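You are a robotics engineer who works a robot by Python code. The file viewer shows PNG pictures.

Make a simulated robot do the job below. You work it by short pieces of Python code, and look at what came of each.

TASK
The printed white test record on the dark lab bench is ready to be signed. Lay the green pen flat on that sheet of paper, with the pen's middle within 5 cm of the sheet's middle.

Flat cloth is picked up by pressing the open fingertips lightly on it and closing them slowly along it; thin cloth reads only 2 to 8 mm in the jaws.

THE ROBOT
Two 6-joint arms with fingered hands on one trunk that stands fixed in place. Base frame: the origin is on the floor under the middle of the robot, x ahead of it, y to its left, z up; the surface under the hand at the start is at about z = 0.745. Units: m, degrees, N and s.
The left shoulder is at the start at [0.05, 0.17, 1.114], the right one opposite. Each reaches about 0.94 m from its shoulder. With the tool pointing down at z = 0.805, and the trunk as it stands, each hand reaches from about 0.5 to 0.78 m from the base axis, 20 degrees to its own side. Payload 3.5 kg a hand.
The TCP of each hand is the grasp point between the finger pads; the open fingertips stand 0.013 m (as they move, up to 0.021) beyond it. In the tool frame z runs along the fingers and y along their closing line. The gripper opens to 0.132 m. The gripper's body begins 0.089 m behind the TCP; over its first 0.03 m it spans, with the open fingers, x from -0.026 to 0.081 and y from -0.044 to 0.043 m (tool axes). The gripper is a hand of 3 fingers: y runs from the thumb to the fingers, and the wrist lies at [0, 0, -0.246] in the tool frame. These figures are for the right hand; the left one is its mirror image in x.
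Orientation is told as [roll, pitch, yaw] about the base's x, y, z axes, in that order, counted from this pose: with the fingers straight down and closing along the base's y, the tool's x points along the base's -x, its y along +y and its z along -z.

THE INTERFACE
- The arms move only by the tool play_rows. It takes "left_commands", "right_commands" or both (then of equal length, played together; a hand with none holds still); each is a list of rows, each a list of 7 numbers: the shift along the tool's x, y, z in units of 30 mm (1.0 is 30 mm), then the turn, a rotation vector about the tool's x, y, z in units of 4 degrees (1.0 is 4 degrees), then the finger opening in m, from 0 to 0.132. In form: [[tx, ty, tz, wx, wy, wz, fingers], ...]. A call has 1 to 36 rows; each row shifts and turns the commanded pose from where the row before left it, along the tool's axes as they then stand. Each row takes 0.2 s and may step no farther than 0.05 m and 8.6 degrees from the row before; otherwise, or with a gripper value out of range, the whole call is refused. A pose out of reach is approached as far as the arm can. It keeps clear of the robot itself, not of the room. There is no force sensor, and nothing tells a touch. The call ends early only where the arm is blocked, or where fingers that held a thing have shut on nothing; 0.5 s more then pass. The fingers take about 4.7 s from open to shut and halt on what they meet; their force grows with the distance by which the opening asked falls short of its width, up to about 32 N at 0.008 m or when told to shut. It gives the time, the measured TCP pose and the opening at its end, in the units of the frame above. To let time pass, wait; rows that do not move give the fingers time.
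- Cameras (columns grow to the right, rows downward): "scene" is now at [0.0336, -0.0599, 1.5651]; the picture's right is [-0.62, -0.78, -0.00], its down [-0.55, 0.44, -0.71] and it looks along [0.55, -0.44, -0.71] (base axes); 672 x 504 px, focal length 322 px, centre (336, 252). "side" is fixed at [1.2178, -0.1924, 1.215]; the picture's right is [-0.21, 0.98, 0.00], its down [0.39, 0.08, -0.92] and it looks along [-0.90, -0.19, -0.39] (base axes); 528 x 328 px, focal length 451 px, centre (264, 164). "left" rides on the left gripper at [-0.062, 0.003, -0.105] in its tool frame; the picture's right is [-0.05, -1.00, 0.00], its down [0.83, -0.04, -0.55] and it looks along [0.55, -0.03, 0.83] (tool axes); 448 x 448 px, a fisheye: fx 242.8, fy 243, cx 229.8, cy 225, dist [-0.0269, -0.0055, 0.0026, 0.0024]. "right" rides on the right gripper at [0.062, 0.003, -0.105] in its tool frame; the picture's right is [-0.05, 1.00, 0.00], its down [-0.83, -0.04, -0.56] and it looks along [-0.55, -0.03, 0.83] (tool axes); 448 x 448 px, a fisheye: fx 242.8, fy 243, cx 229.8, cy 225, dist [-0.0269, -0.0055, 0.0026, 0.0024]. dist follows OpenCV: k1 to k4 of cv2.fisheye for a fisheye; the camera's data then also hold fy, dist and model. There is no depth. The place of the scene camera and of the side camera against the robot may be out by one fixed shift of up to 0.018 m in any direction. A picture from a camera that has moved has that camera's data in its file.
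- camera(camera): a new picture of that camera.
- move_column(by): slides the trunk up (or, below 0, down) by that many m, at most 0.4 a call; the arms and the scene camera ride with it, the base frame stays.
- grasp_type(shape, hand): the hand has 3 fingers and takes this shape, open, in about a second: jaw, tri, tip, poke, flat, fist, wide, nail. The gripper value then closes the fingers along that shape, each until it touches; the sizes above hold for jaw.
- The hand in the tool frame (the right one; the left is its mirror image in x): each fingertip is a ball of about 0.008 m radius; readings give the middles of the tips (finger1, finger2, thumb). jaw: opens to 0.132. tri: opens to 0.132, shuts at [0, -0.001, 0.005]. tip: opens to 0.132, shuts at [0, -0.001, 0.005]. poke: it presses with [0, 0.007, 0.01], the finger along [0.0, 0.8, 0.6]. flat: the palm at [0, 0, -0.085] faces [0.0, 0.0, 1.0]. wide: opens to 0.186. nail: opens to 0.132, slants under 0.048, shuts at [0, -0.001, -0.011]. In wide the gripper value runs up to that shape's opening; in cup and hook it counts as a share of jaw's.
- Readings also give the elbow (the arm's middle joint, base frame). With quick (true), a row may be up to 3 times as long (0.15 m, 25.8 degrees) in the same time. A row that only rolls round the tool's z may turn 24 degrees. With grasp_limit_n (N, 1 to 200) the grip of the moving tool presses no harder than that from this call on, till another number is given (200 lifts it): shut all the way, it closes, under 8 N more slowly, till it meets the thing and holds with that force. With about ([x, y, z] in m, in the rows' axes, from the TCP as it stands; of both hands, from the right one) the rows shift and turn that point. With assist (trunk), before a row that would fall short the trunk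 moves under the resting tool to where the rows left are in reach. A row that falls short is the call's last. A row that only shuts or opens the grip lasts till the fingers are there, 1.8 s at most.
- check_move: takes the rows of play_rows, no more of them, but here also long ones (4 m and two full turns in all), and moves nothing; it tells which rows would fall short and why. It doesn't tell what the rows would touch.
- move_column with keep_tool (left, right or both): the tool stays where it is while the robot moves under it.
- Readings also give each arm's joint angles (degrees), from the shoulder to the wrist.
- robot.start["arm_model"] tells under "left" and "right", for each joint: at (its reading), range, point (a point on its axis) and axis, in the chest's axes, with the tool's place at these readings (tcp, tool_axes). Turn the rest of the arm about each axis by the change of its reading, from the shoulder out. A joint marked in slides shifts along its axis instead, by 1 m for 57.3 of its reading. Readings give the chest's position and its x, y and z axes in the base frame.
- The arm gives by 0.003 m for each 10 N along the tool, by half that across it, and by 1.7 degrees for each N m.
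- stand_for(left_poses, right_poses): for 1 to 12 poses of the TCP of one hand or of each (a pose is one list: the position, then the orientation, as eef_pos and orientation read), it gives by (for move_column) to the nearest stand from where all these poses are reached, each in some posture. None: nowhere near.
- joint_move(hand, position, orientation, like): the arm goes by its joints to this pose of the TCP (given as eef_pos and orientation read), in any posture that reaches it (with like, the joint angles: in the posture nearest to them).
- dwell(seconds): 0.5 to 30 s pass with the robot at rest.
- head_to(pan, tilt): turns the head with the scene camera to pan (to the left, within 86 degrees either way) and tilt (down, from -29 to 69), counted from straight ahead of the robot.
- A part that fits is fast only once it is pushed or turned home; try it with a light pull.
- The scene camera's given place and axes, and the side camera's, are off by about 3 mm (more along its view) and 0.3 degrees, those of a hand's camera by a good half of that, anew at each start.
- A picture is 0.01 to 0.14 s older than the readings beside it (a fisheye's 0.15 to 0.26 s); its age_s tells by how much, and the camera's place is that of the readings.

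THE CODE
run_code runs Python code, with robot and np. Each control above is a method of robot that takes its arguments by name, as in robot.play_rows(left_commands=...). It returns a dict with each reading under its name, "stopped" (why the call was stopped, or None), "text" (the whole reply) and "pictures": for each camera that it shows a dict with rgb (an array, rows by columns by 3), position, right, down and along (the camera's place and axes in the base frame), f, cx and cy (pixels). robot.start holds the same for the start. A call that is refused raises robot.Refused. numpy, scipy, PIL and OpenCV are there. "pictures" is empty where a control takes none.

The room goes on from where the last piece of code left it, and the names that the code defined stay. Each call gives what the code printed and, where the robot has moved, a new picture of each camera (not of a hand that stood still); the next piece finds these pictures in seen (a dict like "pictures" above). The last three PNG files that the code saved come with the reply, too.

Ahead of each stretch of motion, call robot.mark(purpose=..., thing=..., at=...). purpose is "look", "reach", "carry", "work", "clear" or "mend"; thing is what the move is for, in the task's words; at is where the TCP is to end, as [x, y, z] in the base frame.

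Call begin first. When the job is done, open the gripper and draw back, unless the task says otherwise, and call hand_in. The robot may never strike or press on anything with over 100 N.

Request:
begin()

```text
The code runs in /workdir/runs/start0.
t: 0.0
left_eef_pos: [0.6653, -0.0798, 0.9942]
left_orientation: [0.2, 0.0, -0.1]
left_grip_width: 0.1317
left_shape: jaw
left_fingertips: [[-0.012, 0.0745, 0.005], [0.0119, 0.0742, 0.0052], [0.0, -0.0744, 0.0041]]
left_joint angles: [-22.1, 100.8, 0.0, 14.6, -0.1, -100.8, 112.1]
left_elbow: [0.5738, -0.0437, 1.2253]
right_eef_pos: [0.2194, -0.6828, 0.9348]
right_orientation: [-0.1, 0.0, 0.0]
right_grip_width: 0.1317
right_shape: jaw
right_fingertips: [[0.0112, 0.0736, 0.0045], [-0.0121, 0.074, 0.0055], [0.0, -0.075, 0.0042]]
right_joint angles: [71.6, 97.2, 0.0, 7.1, 0.0, -97.2, -161.6]
right_elbow: [0.189, -0.5864, 1.1675]
trunk travel left (down, up): [-0.599, 0.111]
chest position: [-0.0006, -0.0018, 1.113]
chest axes: [[1.0, 0.0, 0.0001], [0.0, 1.0, 0.0009], [-0.0001, -0.0009, 1.0]]
head pan, tilt: [-38.5, 44.9]
at 0 s; pictures: scene, right, left, side
```

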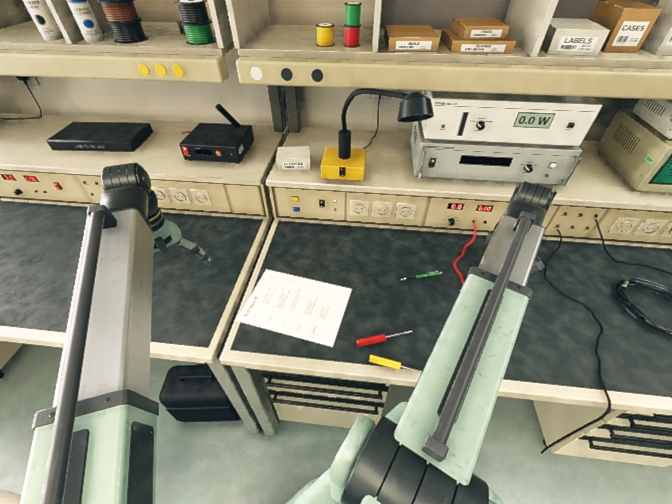

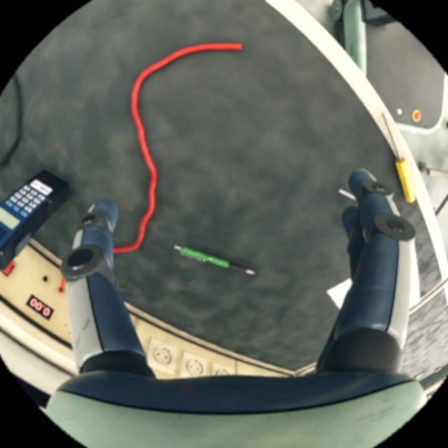

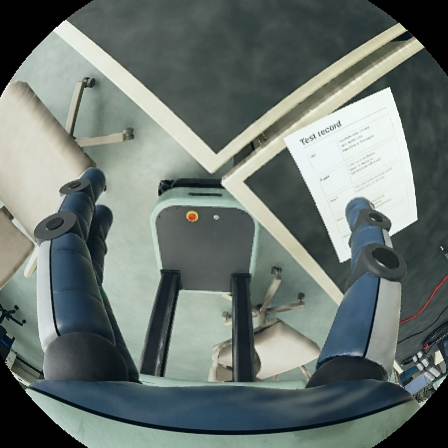

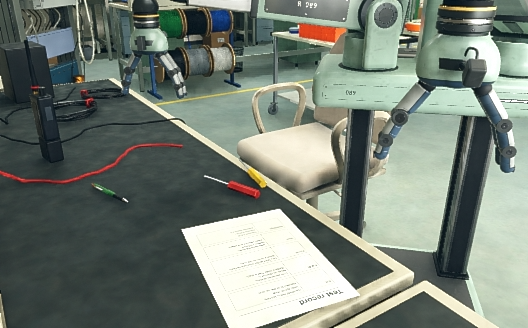

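```python
from PIL import Image
import cv2
P=robot.start['pictures']
for k,p in P.items():
    print(k,{a:b for a,b in p.items() if a!='rgb'})
print({k:v for k,v in robot.start.items() if k not in('pictures','text')})
def crop(p,box,s,name):
    im=Image.fromarray(p['rgb']).crop(box); im=im.resize((im.width*s,im.height*s),Image.BICUBIC); im.save(name)
crop(P['scene'],(230,240,470,380),5,'a.png')
crop(P['right'],(160,220,280,300),8,'b.png')
crop(P['side'],(70,160,150,220),10,'c.png')
```

```text
scene {'position': array([ 0.0336, -0.0599,  1.5651]), 'right': array([-6.221e-01, -7.829e-01, -7.000e-04]), 'down': array([-0.5528,  0.4399, -0.7077]), 'along': array([ 0.5544, -0.4399, -0.7065]), 'f': 322.4, 'cx': 336.0, 'cy': 252.0, 'age_s': 0.048}
right {'position': array([ 0.1589, -0.6792,  1.0403]), 'right': array([0.0515, 0.9986, 0.0014]), 'down': array([ 0.8291, -0.0435,  0.5574]), 'along': array([ 0.5567, -0.0275, -0.8303]), 'f': 242.8, 'cx': 229.8, 'cy': 225.0, 'fy': 243.0, 'dist': array([-0.0269, -0.0055,  0.0026,  0.0024]), 'model': 'fisheye', 'age_s': 0.203}
left {'position': array([ 0.7249, -0.0778,  1.0989]), 'right': array([ 0.0521, -0.9986, -0.0018]), 'down': array([-0.8307, -0.0443,  0.555 ]), 'along': array([-0.5543, -0.0274, -0.8319]), 'f': 242.8, 'cx': 229.8, 'cy': 225.0, 'fy': 243.0, 'dist': array([-0.0269, -0.0055,  0.0026,  0.0024]), 'model': 'fisheye', 'age_s': 0.205}
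side {'position': array([ 1.2178, -0.1924,  1.215 ]), 'right': array([-0.2062,  0.9785,  0.    ]), 'down': array([ 0.3855,  0.0812, -0.9191]), 'along': array([-0.8994, -0.1895, -0.3939]), 'f': 450.6, 'cx': 264.0, 'cy': 164.0, 'age_s': 0.044}
{'stopped': None, 't': 0.0, 'left_eef_pos': [0.6653, -0.0798, 0.9942], 'left_orientation': [0.2, 0.0, -0.1], 'left_grip_width': 0.1317, 'left_shape': 'jaw', 'left_fingertips': [[-0.012, 0.0745, 0.005], [0.0119, 0.0742, 0.0052], [0.0, -0.0744, 0.0041]], 'left_joint angles': [-22.1, 100.8, 0.0, 14.6, -0.1, -100.8, 112.1], 'left_elbow': [0.5738, -0.0437, 1.2253], 'right_eef_pos': [0.2194, -0.6828, 0.9348], 'right_orientation': [-0.1, 0.0, 0.0], 'right_grip_width': 0.1317, 'right_shape': 'jaw', 'right_fingertips': [[0.0112, 0.0736, 0.0045], [-0.0121, 0.074, 0.0055], [0.0, -0.075, 0.0042]], 'right_joint angles': [71.6, 97.2, 0.0, 7.1, 0.0, -97.2, -161.6], 'right_elbow': [0.189, -0.5864, 1.1675], 'trunk travel left (down, up)': [-0.599, 0.111], 'chest position': [-0.0006, -0.0018, 1.113], 'chest axes': [[1.0, 0.0, 0.0001], [0.0, 1.0, 0.0009], [-0.0001, -0.0009, 1.0]], 'head pan, tilt': [-38.5, 44.9], 'arm_model': {'left': {'at': [-22.12, 100.84, 0.01, 14.64, -0.06, -100.82, 112.11], 'range': [[-107.0, 107.0], [38.0, 138.0], [0.0, 0.0], [0.0, 16.0], [-164.0, 164.0], [-115.0, 115.0], [-172.0, 172.0]], 'point': [[0.0501, 0.1709, -0.1295], [0.0501, 0.171, 0.0005], [0.3231, 0.0601, 0.057], [0.5738, -0.0418, 0.1089], [0.5738, -0.0418, 0.1089], [0.6648, -0.0788, 0.1277], [0.6648, -0.0788, 0.0627]], 'axis': [[0.0001, 0.0009, 1.0], [-0.3765, -0.9264, 0.0008], [0.0, 0.0, 0.0], [0.9099, -0.3697, 0.1883], [-0.9099, 0.3697, -0.1883], [-0.3764, -0.9265, -0.0001], [-0.0005, 0.0001, 1.0]], 'slides': [False, False, False, True, False, False, False], 'tcp':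 [0.6649, -0.0788, -0.1186], 'tool_axes': [[-1.0, 0.0, -0.0005], [0.0, 1.0, -0.0001], [0.0005, -0.0001, -1.0]]}, 'right': {'at': [71.61, 97.21, 0.0, 7.09, -0.01, -97.2, -161.6], 'range': [[-107.0, 107.0], [38.0, 138.0], [0.0, 0.0], [0.0, 16.0], [-164.0, 164.0], [-115.0, 115.0], [-172.0, 172.0]], 'point': [[0.0501, -0.1691, -0.1292], [0.0501, -0.169, 0.0008], [0.144, -0.4514, 0.0387], [0.1889, -0.5867, 0.0569], [0.1889, -0.5867, 0.0569], [0.2202, -0.6808, 0.0695], [0.2202, -0.6809, 0.0045]], 'axis': [[-0.0001, -0.0009, -1.0], [-0.949, -0.3154, 0.0004], [0.0, 0.0, 0.0], [0.3129, -0.9413, 0.1263], [0.3129, -0.9413, 0.1263], [-0.949, -0.3154, 0.0005], [-0.0002, -0.001, -1.0]], 'slides': [False, False, False, True, False, False, False], 'tcp': [0.2202, -0.681, -0.1768], 'tool_axes': [[-1.0, 0.0002, 0.0002], [0.0002, 1.0, -0.001], [-0.0002, -0.001, -1.0]]}}}
at 0 s; pictures: a.png, b.png, c.png
```

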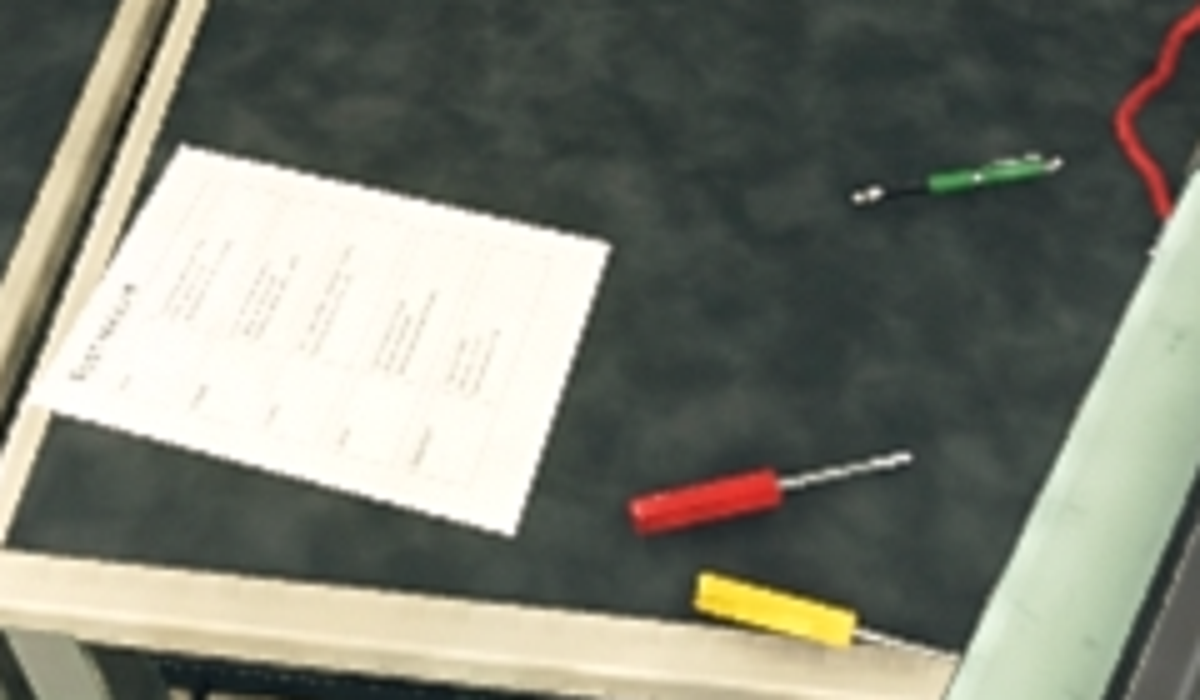

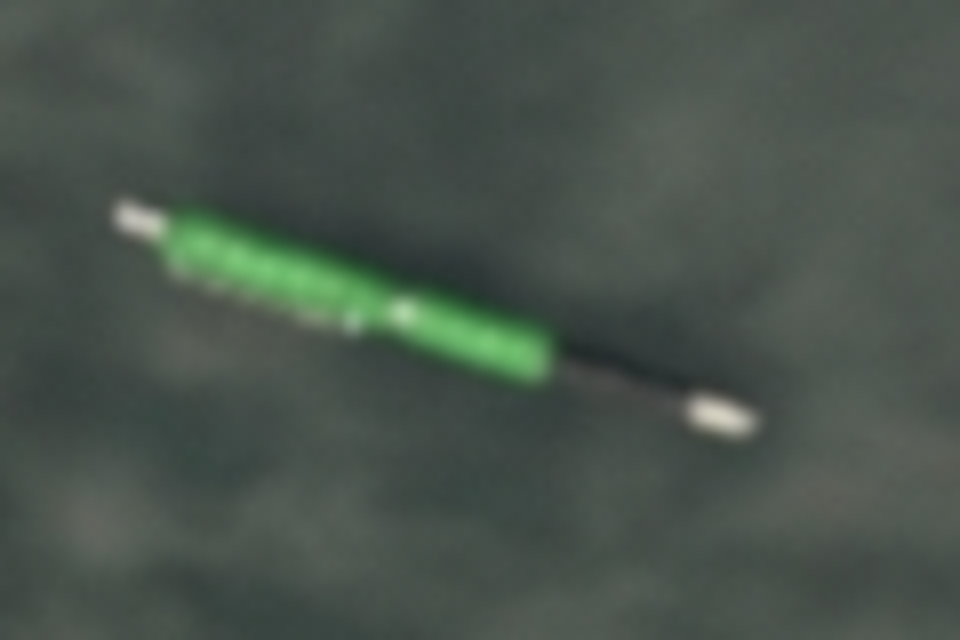

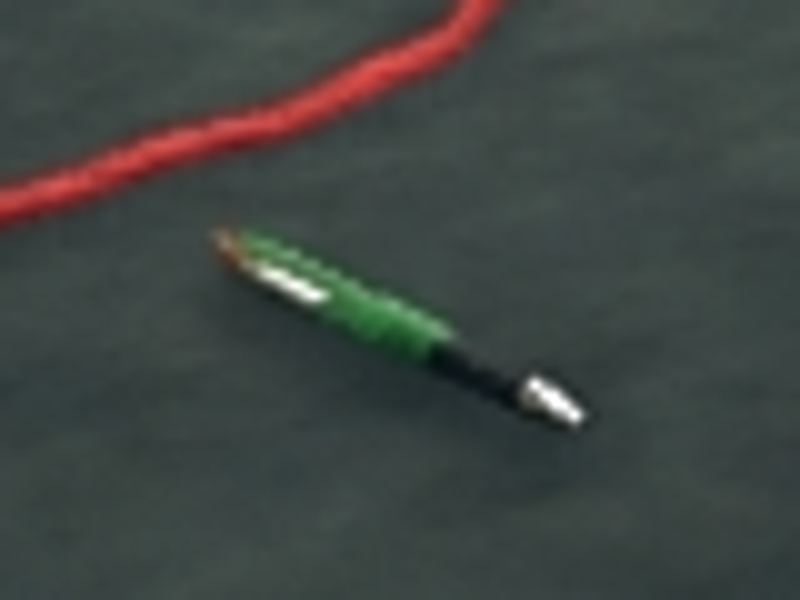

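```python
def ray(p,u,v):
    if p.get('model')=='fisheye':
        K=np.array([[p['f'],0,p['cx']],[0,p['fy'],p['cy']],[0,0,1.]])
        x,y=cv2.fisheye.undistortPoints(np.array([[[u,v]]],float),K,np.array(p['dist'],float))[0,0]
    else: x=(u-p['cx'])/p['f']; y=(v-p['cy'])/p['f']
    d=x*np.array(p['right'])+y*np.array(p['down'])+np.array(p['along'])
    return np.array(p['position']),d/np.linalg.norm(d)
def onz(p,u,v,z):
    o,d=ray(p,u,v); return o+d*(z-o[2])/d[2]
def tri(rs):
    A=np.zeros((3,3));b=np.zeros(3)
    for o,d in rs:
        M=np.eye(3)-np.outer(d,d);A+=M;b+=M@o
    x=np.linalg.solve(A,b)
    return x,[round(np.linalg.norm(np.cross(x-o,d)),4) for o,d in rs]
def proj(p,X):
    d=np.array(X)-p['position']; c=np.array([d@p['right'],d@p['down'],d@p['along']])
    if p.get('model')=='fisheye':
        K=np.array([[p['f'],0,p['cx']],[0,p['fy'],p['cy']],[0,0,1.]])
        return cv2.fisheye.distortPoints(np.array([[c[:2]/c[2]]]),K,np.array(p['dist'],float))[0,0]
    return np.array([p['cx'],p['cy']])+p['f']*c[:2]/c[2]
np.set_printoptions(precision=4,suppress=True)
ends={'btn':dict(scene=(230+1062/5,240+161/5),right=(160+113/8,220+211/8),side=(70+215/10,160+236/10)),
'tip':dict(scene=(230+850/5,240+199/5),right=(160+760/8,220+425/8),side=(70+586/10,160+420/10)),
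'gb':dict(scene=(230+930/5,240+185/5),right=(160+552/8,220+360/8),side=(70+440/10,160+350/10))}
for n,e in ends.items():
    print(n,tri([ray(P[k],*e[k]) for k in e]))
    for k in e: print('  ',k,onz(P[k],*e[k],0.75))
cs={'TR':dict(scene=(230+182/5,240+144/5),left=(389,87)),
'TL':dict(scene=(230+22/5,240+402/5),left=(284,138),side=(359,295)),
'BL':dict(scene=(230+515/5,240+536/5),left=(340,262),side=(279,209)),
'BR':dict(scene=(230+611/5,240+244/5),left=(417,219),side=(181,229),right=(327,291))}
for n,e in cs.items():
    print(n,tri([ray(P[k],*e[k]) for k in e]))
    for k in e: print('  ',k,onz(P[k],*e[k],0.745))
```

```text
btn (array([ 0.3754, -0.7768,  0.7617]), [np.float64(0.0053), np.float64(0.0049), np.float64(0.0027)])
   scene [ 0.3749 -0.7878  0.75  ]
   right [ 0.3892 -0.778   0.75  ]
   side [ 0.3565 -0.7932  0.75  ]
tip (array([ 0.4405, -0.6509,  0.7587]), [np.float64(0.0052), np.float64(0.0035), np.float64(0.0021)])
   scene [ 0.4405 -0.6517  0.75  ]
   right [ 0.4539 -0.6512  0.75  ]
   side [ 0.4238 -0.6626  0.75  ]
gb (array([ 0.4167, -0.696 ,  0.7608]), [np.float64(0.0054), np.float64(0.0046), np.float64(0.0034)])
   scene [ 0.4159 -0.7021  0.75  ]
   right [ 0.4322 -0.6942  0.75  ]
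   side [ 0.3997 -0.7108  0.75  ]
TR (array([ 0.7704, -0.3373,  0.7361]), [np.float64(0.0008), np.float64(0.0008)])
   scene [ 0.7617 -0.3335  0.745 ]
   left [ 0.7696 -0.3318  0.745 ]
TL (array([ 0.6425, -0.1603,  0.7496]), [np.float64(0.0069), np.float64(0.0076), np.float64(0.0071)])
   scene [ 0.6399 -0.1555  0.745 ]
   left [ 0.6492 -0.1621  0.745 ]
   side [ 0.6272 -0.1637  0.745 ]
BL (array([ 0.3936, -0.334 ,  0.7441]), [np.float64(0.0042), np.float64(0.009), np.float64(0.0084)])
   scene [ 0.3892 -0.3311  0.745 ]
   left [ 0.4063 -0.3311  0.745 ]
   side [ 0.3781 -0.3364  0.745 ]
BR (array([ 0.5179, -0.5057,  0.7486]), [np.float64(0.0063), np.float64(0.0099), np.float64(0.0076), np.float64(0.0023)])
   scene [ 0.5128 -0.5068  0.745 ]
   left [ 0.5272 -0.5034  0.745 ]
   side [ 0.4984 -0.512   0.745 ]
   right [ 0.5262 -0.5026  0.745 ]
at 0 s; pictures: none, as the robot has not moved
```

```python
from scipy.spatial.transform import Rotation as Rot, Slerp
R0=np.diag([-1.,1,-1])
def Rof(o): return Rot.from_euler('xyz',o,degrees=True).as_matrix()@R0
def rows_from(p,R,poses):
    rows=[]
    p=np.array(p,float)
    for q,Q,g in poses:
        t=R.T@(np.array(q)-p)/0.03
        w=np.degrees(Rot.from_matrix(R.T@Q).as_rotvec())/4
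        rows.append([*map(float,t),*map(float,w),float(g)]); p=np.array(q,float);R=Q
    return rows
def ease(n):
    s=np.linspace(0,1,n+1)[1:]; return 3*s**2-2*s**3
def line(p,o,q,oq,n,g):
    sl=Slerp([0,1],Rot.from_matrix([Rof(o),Rof(oq)]))
    return [(np.array(p)+(np.array(q)-p)*s,sl(min(s,1)).as_matrix(),g) for s in ease(n)]
def show(r):
    for k in r:
        if k.startswith('right') or k in('t','stopped','chest position'): print(k,r[k])
st=robot.start
pen=np.array([0.4215,-0.7146,0.75]); sheet=np.array([0.588,-0.332,0.745])
for uv in [(140,312),(200,340),(260,365)]:
    x=onz(P['right'],*uv,0.745);print('back edge',x,np.linalg.norm((x-pen)[:2]))
for uv in [(140,240),(152,205),(152,170),(30,235)]:
    x=onz(P['right'],*uv,0.748);print('cable/radio',x,np.linalg.norm((x-pen)[:2]))
pre=np.array([pen[0],pen[1],0.815])
rows=rows_from(st['right_eef_pos'],Rof(st['right_orientation']),line(st['right_eef_pos'],st['right_orientation'],pre,[0,0,-117],22,0.024))
print(np.abs(np.array(rows)).max(0))
print(robot.check_move(right_commands=rows+[[0,0,2.3,0,0,0,0.024]])['text'])
print(robot.stand_for(right_poses=[[*pre,0,0,-117],[pen[0],pen[1],0.745,0,0,-117],[*sheet,0,0,-90]])['text'])
```

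```text
back edge [ 0.5778 -0.8993  0.745 ] 0.241957698228099
back edge [ 0.6938 -0.7799  0.745 ] 0.27999810293373345
back edge [ 0.8719 -0.6238  0.745 ] 0.4594161819789085
cable/radio [ 0.3762 -0.8336  0.748 ] 0.1273366877439756
cable/radio [ 0.3148 -0.798   0.748 ] 0.1354587606862869
cable/radio [ 0.262  -0.7871  0.748 ] 0.17517658278788925
cable/radio [ 0.358  -1.0971  0.748 ] 0.387710867001343
[0.3952 0.4006 0.2714 0.0011 0.0017 1.9888 0.024 ]
every row is in reach
right fingertips at the last pose, as now bent (base frame): [[0.493, -0.736, 0.742], [0.482, -0.758, 0.742], [0.355, -0.679, 0.744]]
by: -0.1
at 0 s; pictures: scene, side
```

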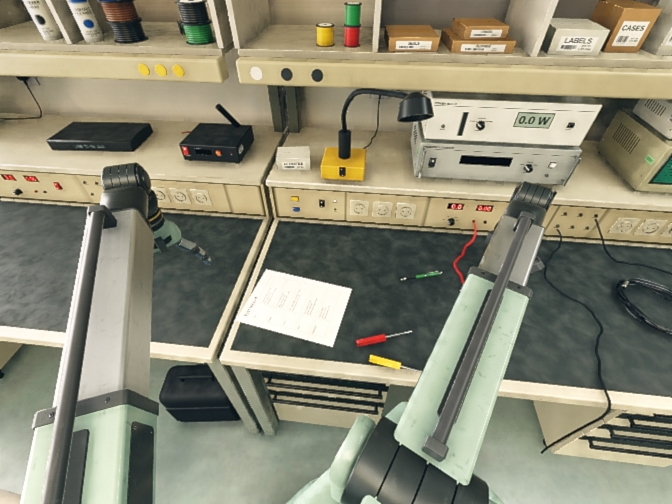

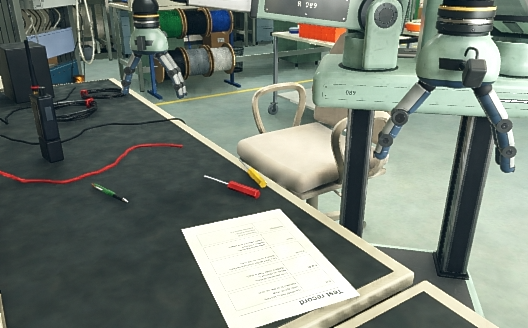

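```python
chk=rows_from(st['right_eef_pos'],Rof(st['right_orientation']),[(pre,Rof([0,0,-117]),.024),([pen[0],pen[1],.742],Rof([0,0,-117]),.024),([pen[0],pen[1],.82],Rof([0,0,-117]),.024),([*sheet[:2],.82],Rof([0,0,-100]),.024),([*sheet[:2],.742],Rof([0,0,-100]),.024)])
t=robot.check_move(right_commands=chk)['text'];print(t)
if t.startswith('every'):
    robot.mark(purpose='reach',thing='green pen',at=[float(pen[0]),float(pen[1]),0.75])
    r=robot.grasp_type(shape='nail',hand='right')
    rows=rows_from(r['right_eef_pos'],Rof(r['right_orientation']),line(r['right_eef_pos'],r['right_orientation'],[pen[0],pen[1],0.805],[0,0,-117],22,0.024))
    r=robot.play_rows(right_commands=rows);show(r)
```

```text
every row is in reach
right fingertips at the last pose, as now bent (base frame): [[0.664, -0.332, 0.739], [0.66, -0.356, 0.739], [0.515, -0.318, 0.74]]
stopped None
t 6.2
right_eef_pos [0.4205, -0.713, 0.8066]
right_orientation [-0.2, 0.2, -116.7]
right_grip_width 0.0238
right_shape nail
right_fingertips [[0.0124, 0.0205, -0.01], [-0.0115, 0.0204, -0.0109], [0.0006, -0.0225, -0.0118]]
right_joint angles [55.7, 84.8, 0.0, 13.9, 0.1, -85.0, -28.9]
right_elbow [0.3681, -0.6313, 1.064]
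right joints allow a turn about the tool's z of [200.0, -140.0]
chest position [-0.0004, -0.0018, 1.113]
at 6 s; pictures: scene, right, side
```

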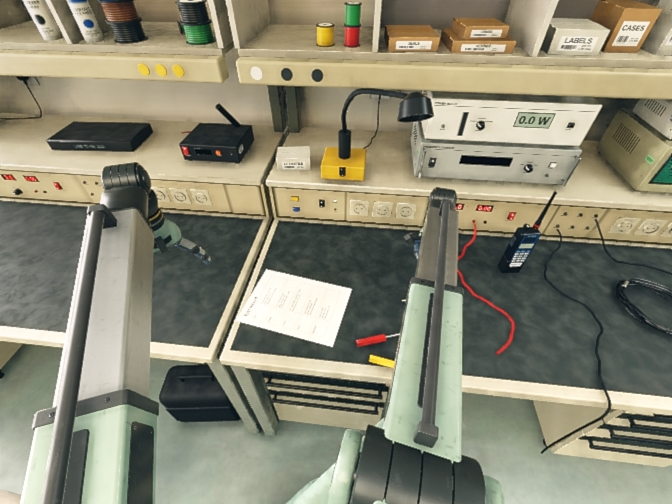

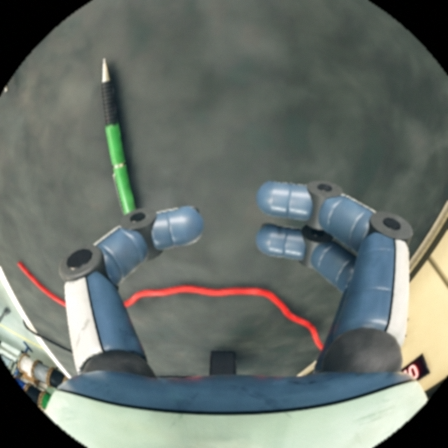

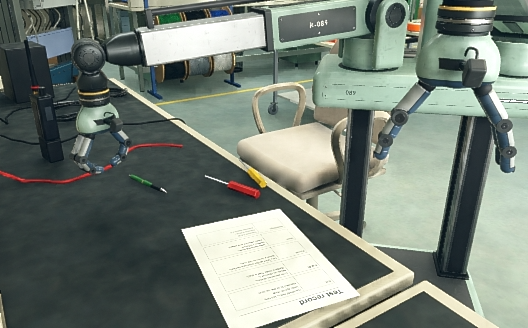

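```python
S1=dict(seen)
a=robot.camera(camera='right');b=robot.camera(camera='side')
pr=a['pictures']['right'];ps=b['pictures']['side']
def green(p,box):
    im=p['rgb'].astype(int);m=(im[...,1]-im[...,0]>35)&(im[...,1]-im[...,2]>30)
    M=np.zeros_like(m);M[box[1]:box[3],box[0]:box[2]]=m[box[1]:box[3],box[0]:box[2]]
    v,u=np.nonzero(M);return u,v
for p in (S1['right'],pr):
    u,v=green(p,(60,40,200,230));print(u.mean(),v.mean(),len(u))
print(a.get('t'))
crop(pr,(60,40,200,240),5,'a.png');crop(ps,(60,140,200,220),8,'b.png')
```

```text
119.33418150975403 167.09075487701443 1179
119.34700854700854 167.0880341880342 1170
None
at 6 s; pictures: a.png, b.png
```

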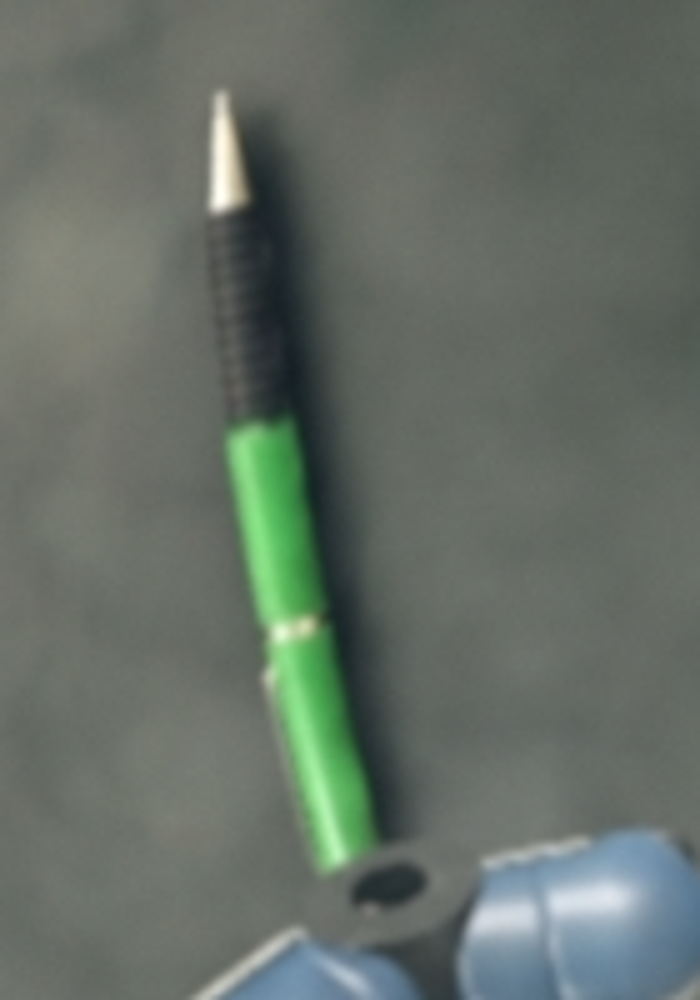

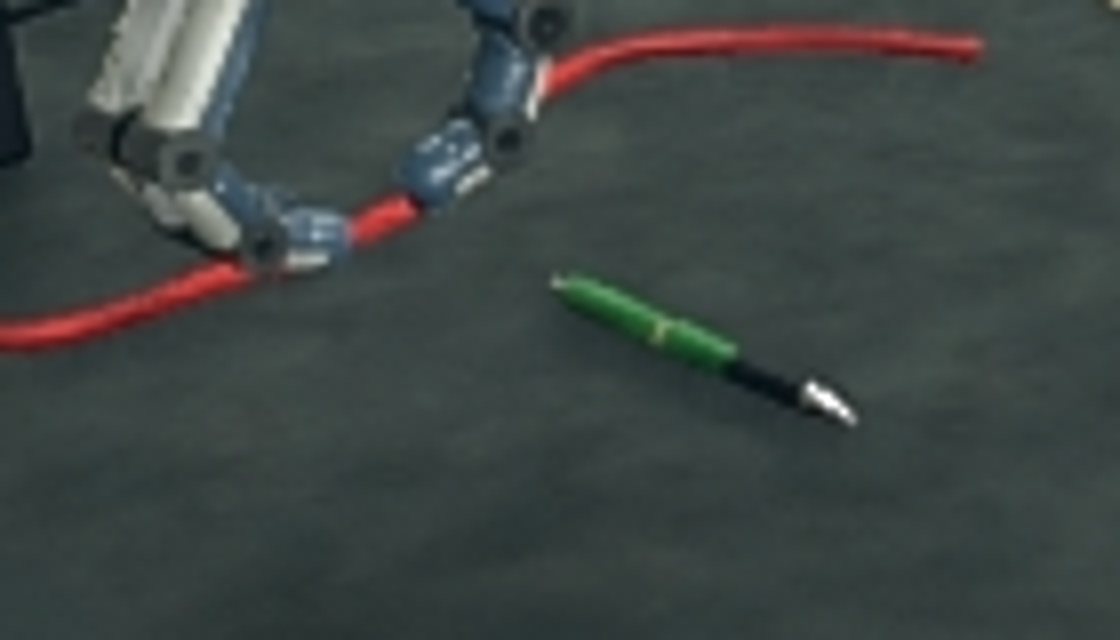

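```python
pts={'tip':(60+221/5-.5,40+90/5-.5),'cone':(60+230/5-.5,40+210/5-.5),'gb':(60+260/5-.5,40+424/5-.5),'ring':(60+296/5-.5,40+628/5-.5),'low':(60+346/5-.5,40+850/5-.5),'L':(60+243/5-.5,40+530/5-.5),'R':(60+313/5-.5,40+520/5-.5)}
X={k:onz(pr,*v,0.7505) for k,v in pts.items()}
for k in X:print(k,X[k])
d=X['tip']-X['low'];print(np.degrees(np.arctan2(d[1],d[0])),np.linalg.norm(X['L']-X['R']))
print('tip-gb',np.linalg.norm(X['tip']-X['gb']),'tip-ring',np.linalg.norm(X['tip']-X['ring']))
for n,uv in dict(btn=(60+550/8,140+280/8),tip=(60+858/8,140+424/8),gb=(60+730/8,140+360/8)).items():
    print(n,onz(ps,*uv,.75),onz(ps,*uv,.75)-onz(P['side'],*ends[n]['side'],.75)+onz(P['right'],*ends[n]['right'],.75))
# cable curve consistency between the two hand views
from scipy.spatial import cKDTree
def red(p,box):
    im=p['rgb'].astype(int);m=(im[...,0]-im[...,1]>80)
    M=np.zeros_like(m);M[box[1]:box[3],box[0]:box[2]]=m[box[1]:box[3],box[0]:box[2]]
    return M
M0=red(P['right'],(120,30,250,250));M1=red(pr,(135,270,320,340))
c0=[(np.nonzero(M0[v])[0].mean(),v) for v in range(85,240) if M0[v].any()]
c1=[(u,np.nonzero(M1[:,u])[0].mean()) for u in range(137,300) if M1[:,u].any()]
for z in np.arange(.738,.762,.002):
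    A=np.array([onz(P['right'],*c,z) for c in c0]);B=np.array([onz(pr,*c,z) for c in c1])
    print(round(z,3),cKDTree(A).query(B)[0].mean().round(4))
print(np.mean([M1[:,u].sum() for u in range(180,240)]))
print(tri([ray(P['right'],242,46.5),ray(pr,19,263)]))
for f in r['right_fingertips']: print(proj(pr,np.array(r['right_eef_pos'])+Rof(r['right_orientation'])@f))
```

```text
tip [ 0.3924 -0.5915  0.7505]
cone [ 0.3836 -0.608   0.7505]
gb [ 0.3686 -0.6373  0.7505]
ring [ 0.3534 -0.6657  0.7505]
low [ 0.3349 -0.6998  0.7505]
L [ 0.3561 -0.6483  0.7505]
R [ 0.3667 -0.6541  0.7505]
62.00096249569536 0.012118379848382533
tip-gb 0.051597062144845114 tip-ring 0.08375392722205528
btn [ 0.2929 -0.7299  0.75  ] [ 0.3257 -0.7147  0.75  ]
tip [ 0.3656 -0.5972  0.75  ] [ 0.3957 -0.5858  0.75  ]
gb [ 0.3343 -0.6508  0.75  ] [ 0.3667 -0.6342  0.75  ]
0.738 0.0193
0.74 0.0177
0.742 0.0162
0.744 0.0148
0.746 0.0134
0.748 0.0126
0.75 0.0136
0.752 0.015
0.754 0.0165
0.756 0.0181
0.758 0.0197
0.76 0.0214
0.762 0.0231
6.95
(array([ 0.1137, -0.6644,  0.7473]), [np.float64(0.0018), np.float64(0.0018)])
[269.9672 195.2749]
[268.3074 239.5967]
[177.7106 224.11  ]
at 6 s; pictures: none, as the robot has not moved
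```

```python
def overlay(p,r,box,s,name,extra=[]):
    im=np.array(Image.fromarray(p['rgb']).crop(box).resize(((box[2]-box[0])*s,(box[3]-box[1])*s),Image.BICUBIC))
    for f in r['right_fingertips']:
        Xf=np.array(r['right_eef_pos'])+Rof(r['right_orientation'])@f
        uv=proj(p,Xf);rad=p['f']*0.008/np.linalg.norm(Xf-p['position'])
        cv2.circle(im,(int((uv[0]+.5-box[0])*s),int((uv[1]+.5-box[1])*s)),int(rad*s),(255,255,0),1)
    for Xf in extra:
        uv=proj(p,Xf);cv2.circle(im,(int((uv[0]+.5-box[0])*s),int((uv[1]+.5-box[1])*s)),3,(255,0,0),-1)
    Image.fromarray(im).save(name)
overlay(pr,r,(140,165,330,275),6,'a.png')
Rr=Rof(r['right_orientation']);print(Rr.T@(pr['position']-r['right_eef_pos']),Rr.T@pr['right'],Rr.T@pr['along'])
Rr=Rof(st['right_orientation']);print(Rr.T@(P['right']['position']-st['right_eef_pos']),Rr.T@P['right']['right'],Rr.T@P['right']['along'])
```

```text
[ 0.0611  0.0051 -0.1055] [-0.0535  0.9986 -0.0016] [-0.5538 -0.0283  0.8322]
[ 0.0605  0.0034 -0.1055] [-0.0515  0.9986 -0.0031] [-0.5567 -0.0261  0.8303]
at 6 s; pictures: a.png
```

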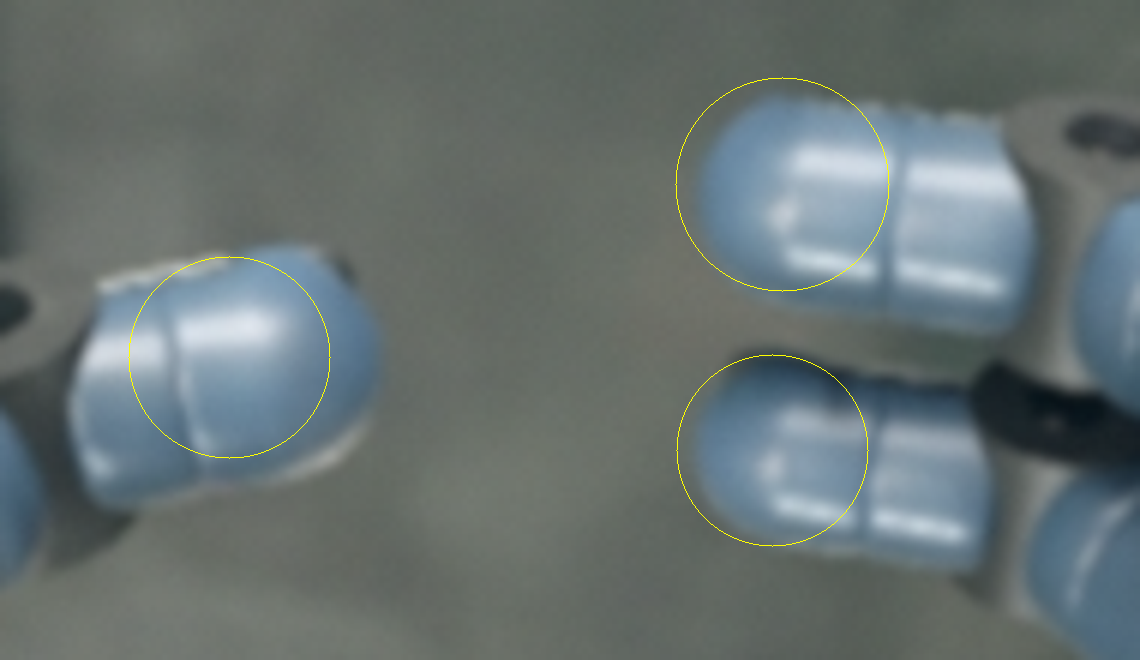

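```python
def tcp_cam(p,r):
    return np.array(p['position'])-Rof(r['right_orientation'])@np.array([0.062,0.003,-0.105])
p0=tcp_cam(pr,r);print(p0)
ax=np.array([np.cos(np.radians(62)),np.sin(np.radians(62)),0])
G=X['tip']-0.073*ax+Rof([0,0,-118])[:,1]*0.0003;G[2]=0.749
n=12;poses=[]
sm=lambda s:(lambda c:3*c*c-2*c**3)(np.clip(s,0,1))
for i in range(1,n+1):
    s=i/n;h=sm(s/0.65);v=sm((s-0.15)/0.85)
    q=p0+(G-p0)*np.array([h,h,v]);poses.append((q,Rof([0,0,-117-h]),0.024))
print(np.array([q for q,_,_ in poses]))
robot.mark(purpose='reach',thing='green pen',at=[float(G[0]),float(G[1]),0.744])
r=robot.play_rows(right_commands=rows_from(p0,Rof([0,0,-117]),poses));show(r)
pr=robot.camera(camera='right')['pictures']['right'];ps=robot.camera(camera='side')['pictures']['side']
print(tcp_cam(pr,r))
crop(pr,(130,50,330,350),4,'a.png');crop(ps,(90,130,210,220),8,'b.png')
```

```text
[ 0.422  -0.7147  0.8071]
[[ 0.4191 -0.7121  0.8071]
 [ 0.4116 -0.7052  0.807 ]
 [ 0.401  -0.6954  0.8049]
 [ 0.389  -0.6843  0.8002]
 [ 0.3771 -0.6734  0.7935]
 [ 0.367  -0.6641  0.7857]
 [ 0.3603 -0.6579  0.7772]
 [ 0.3584 -0.6561  0.7688]
 [ 0.3584 -0.6561  0.7611]
 [ 0.3584 -0.6561  0.7548]
 [ 0.3584 -0.6561  0.7506]
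 [ 0.3584 -0.6561  0.749 ]]
stopped None
t 9.0
right_eef_pos [0.3567, -0.6555, 0.7499]
right_orientation [-0.3, 0.3, -117.8]
right_grip_width 0.0238
right_shape nail
right_fingertips [[0.0124, 0.0205, -0.01], [-0.0115, 0.0204, -0.0109], [0.0006, -0.0225, -0.0118]]
right_joint angles [57.8, 78.5, 0.0, 9.5, 0.1, -78.7, -30.1]
right_elbow [0.3048, -0.5767, 1.0148]
right joints allow a turn about the tool's z of [200.0, -140.0]
chest position [-0.0004, -0.0018, 1.113]
[ 0.3559 -0.6564  0.7494]
at 9 s; pictures: scene, right, side, a.png, b.png
```

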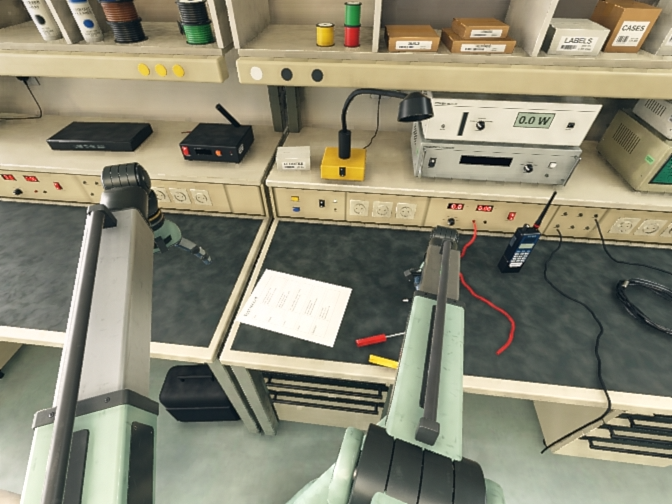

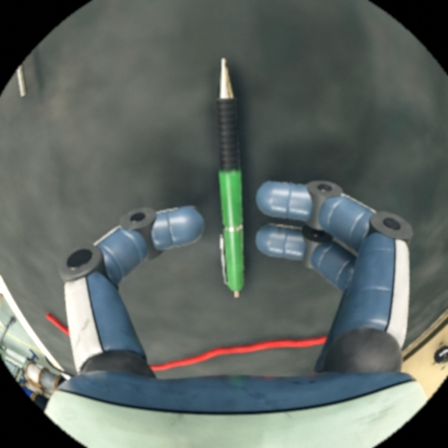

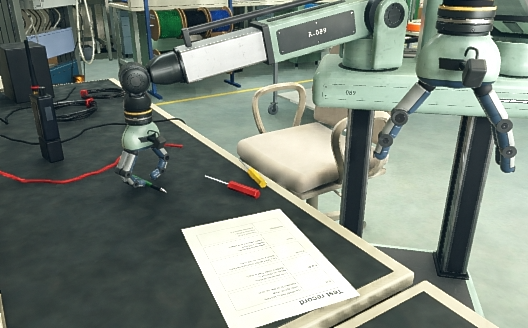

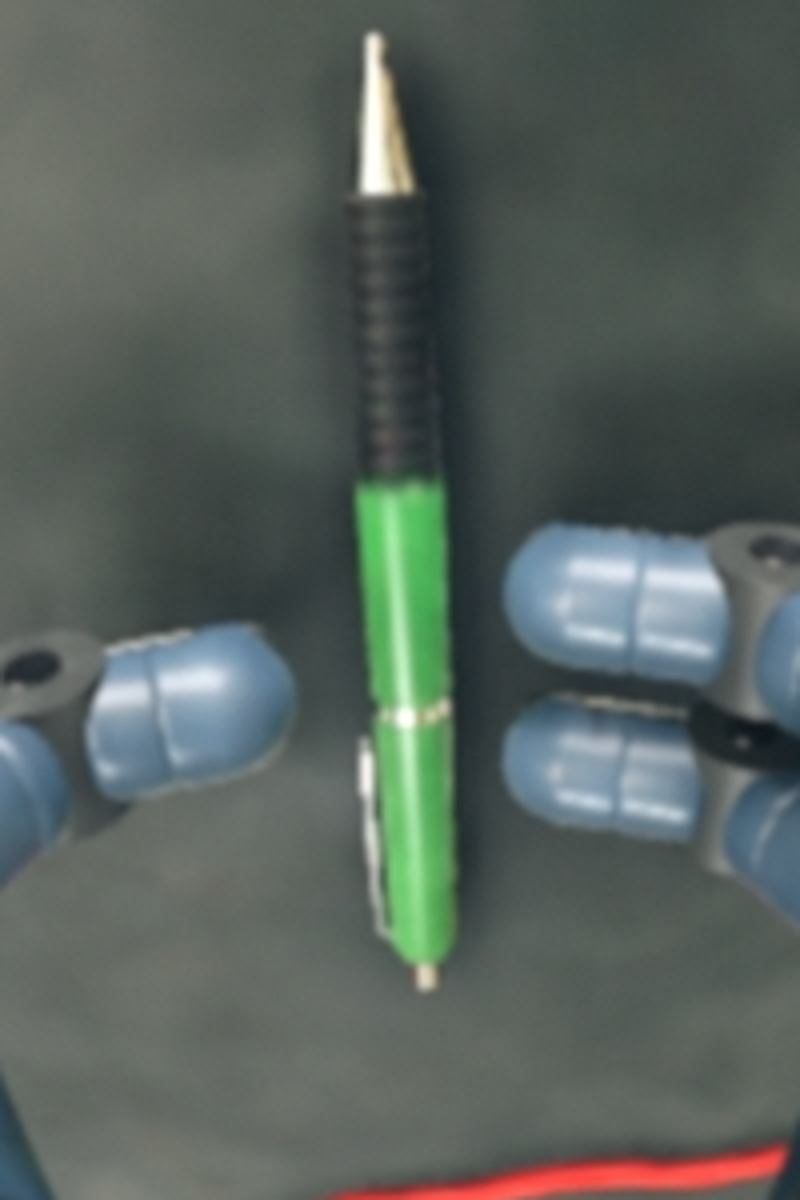

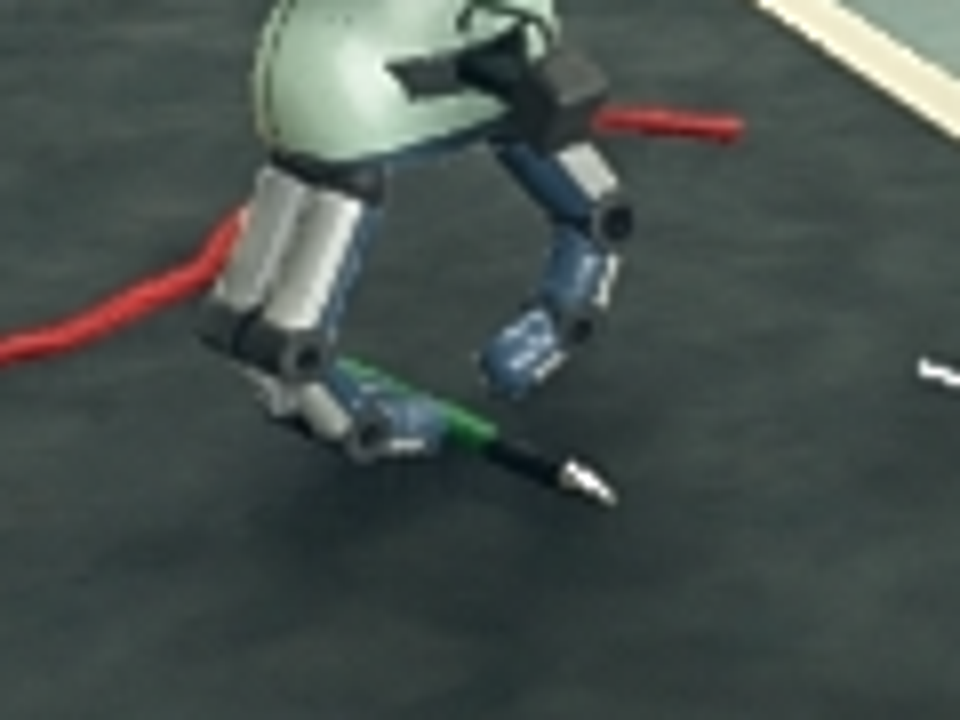

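```python
pts2={'tip':(130+373/4-.5,50+31/4-.5),'cone':(130+387/4-.5,50+193/4-.5),'gb':(130+400/4-.5,50+484/4-.5),'ring':(130+412/4-.5,50+715/4-.5)}
for k in pts2: print(k,tri([ray(S1['right'],*pts[k]),ray(pr,*pts2[k])]))
print(onz(pr,130+427/4-.5,50+992/4-.5,.7505),onz(pr,*pts2['tip'],.7505))
S2=pr
```

```text
tip (array([ 0.3915, -0.591 ,  0.7484]), [np.float64(0.0004), np.float64(0.0004)])
cone (array([ 0.3831, -0.6077,  0.7495]), [np.float64(0.0001), np.float64(0.0001)])
gb (array([ 0.3673, -0.6373,  0.7488]), [np.float64(0.0005), np.float64(0.0005)])
ring (array([ 0.3521, -0.6658,  0.7489]), [np.float64(0.0003), np.float64(0.0003)])
[ 0.3263 -0.7146  0.7505] [ 0.3912 -0.5915  0.7505]
at 9 s; pictures: none, as the robot has not moved
```

```python
robot.mark(purpose='reach',thing='green pen',at=[0.3568,-0.6566,0.7415])
r=robot.play_rows(right_commands=[[0,.015,.0035/.03,0,0,0,.024],[0,.01,.003/.03,0,0,0,.024],[0,0,.0015/.03,0,0,0,.024]]);show(r)
pr=robot.camera(camera='right')['pictures']['right'];ps=robot.camera(camera='side')['pictures']['side']
print(tcp_cam(pr,r))
crop(pr,(130,130,330,330),4,'a.png');crop(ps,(90,130,210,220),8,'b.png')
```

```text
stopped None
t 10.1
right_eef_pos [0.3568, -0.6559, 0.7421]
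right_orientation [-0.3, 0.3, -117.8]
right_grip_width 0.0239
right_shape nail
right_fingertips [[0.0124, 0.0205, -0.01], [-0.0115, 0.0204, -0.0109], [0.0006, -0.0225, -0.0118]]
right_joint angles [57.7, 77.8, 0.0, 9.7, 0.2, -78.0, -30.1]
right_elbow [0.3048, -0.5718, 1.0086]
right joints allow a turn about the tool's z of [200.0, -140.0]
chest position [-0.0005, -0.0016, 1.1131]
[ 0.3573 -0.6568  0.7424]
at 10 s; pictures: scene, right, side, a.png, b.png
```

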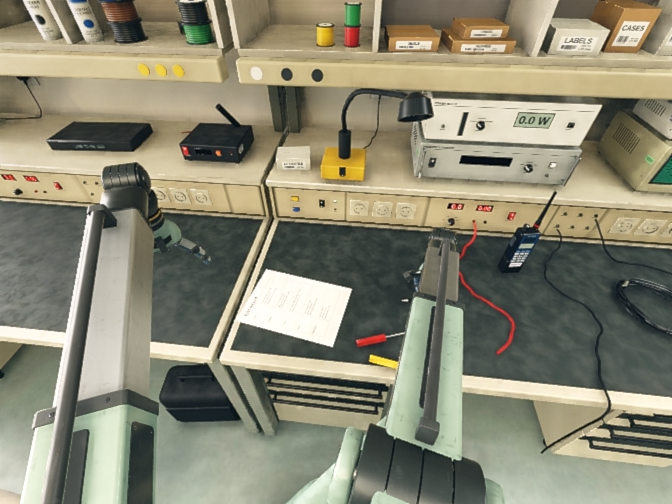

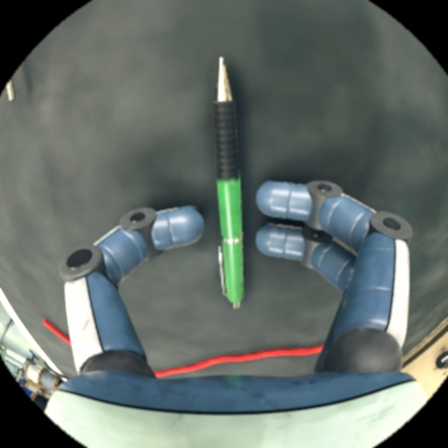

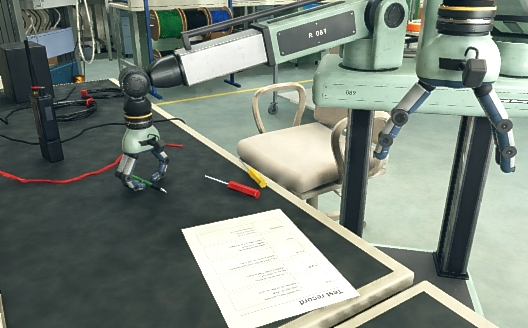

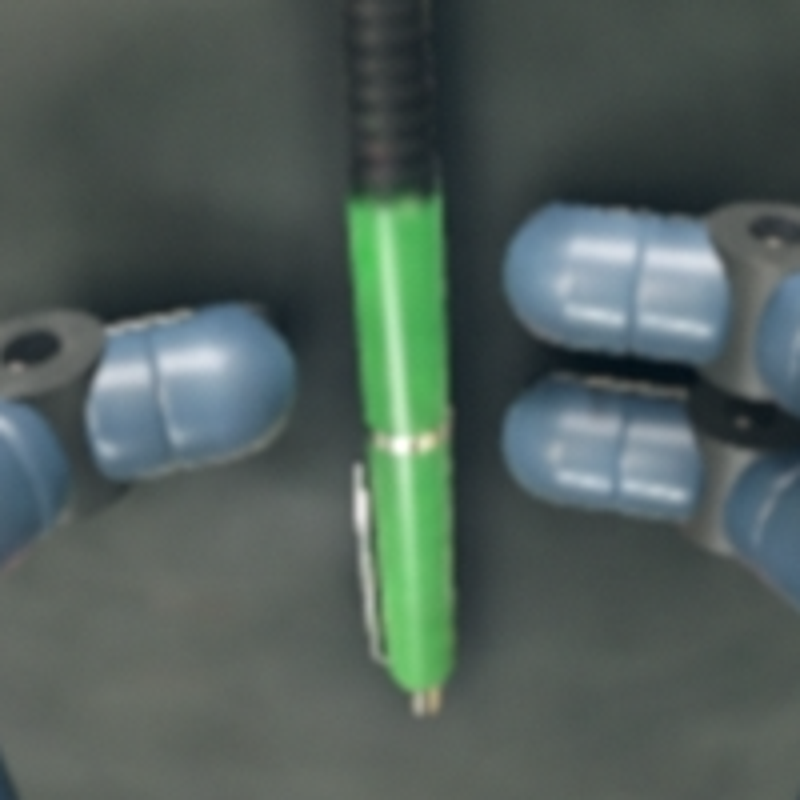

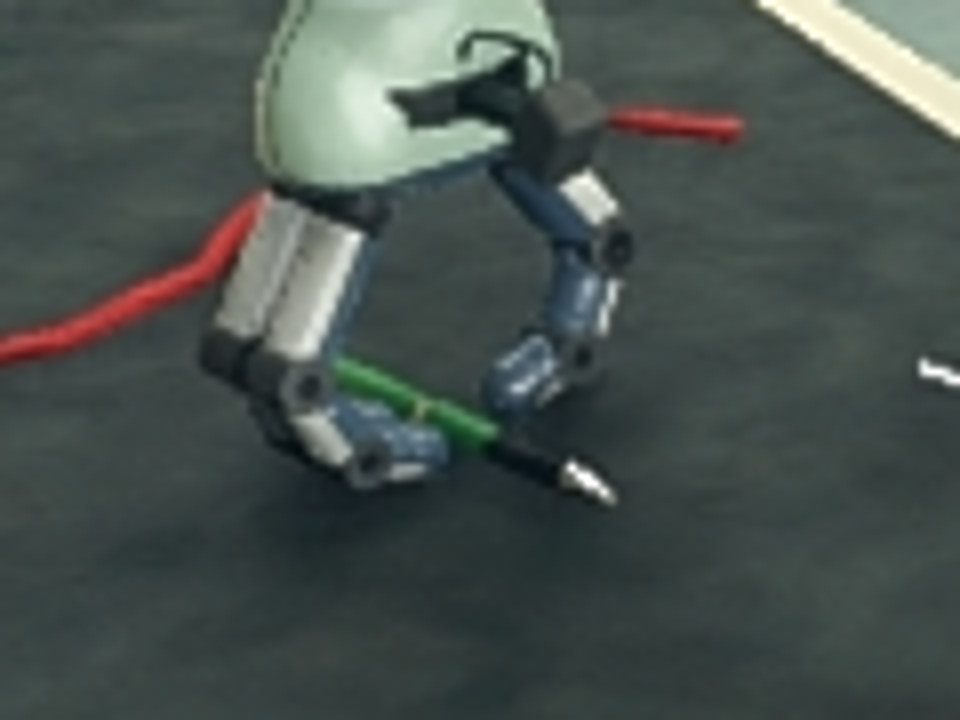

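```python
S3=pr
robot.mark(purpose='reach',thing='green pen',at=[0.3568,-0.6566,0.7397])
r=robot.play_rows(right_commands=[[0,0,.0025/.03,0,0,0,.024]]);show(r)
pr=robot.camera(camera='right')['pictures']['right'];ps=robot.camera(camera='side')['pictures']['side']
print(tcp_cam(pr,r))
crop(pr,(130,130,330,330),4,'a.png');crop(ps,(90,130,210,220),8,'b.png')
```

```text
stopped None
t 10.4
right_eef_pos [0.3566, -0.6559, 0.7419]
right_orientation [-0.2, 0.2, -117.8]
right_grip_width 0.0244
right_shape nail
right_fingertips [[0.0124, 0.0205, -0.01], [-0.0115, 0.0204, -0.0109], [-0.0002, -0.0216, -0.0122]]
right_joint angles [57.8, 77.7, 0.0, 9.7, 0.1, -77.9, -30.1]
right_elbow [0.3048, -0.5718, 1.0086]
right joints allow a turn about the tool's z of [200.0, -140.0]
chest position [-0.0005, -0.0016, 1.1131]
[ 0.3572 -0.6569  0.7423]
at 10 s; pictures: scene, side, a.png, b.png
```

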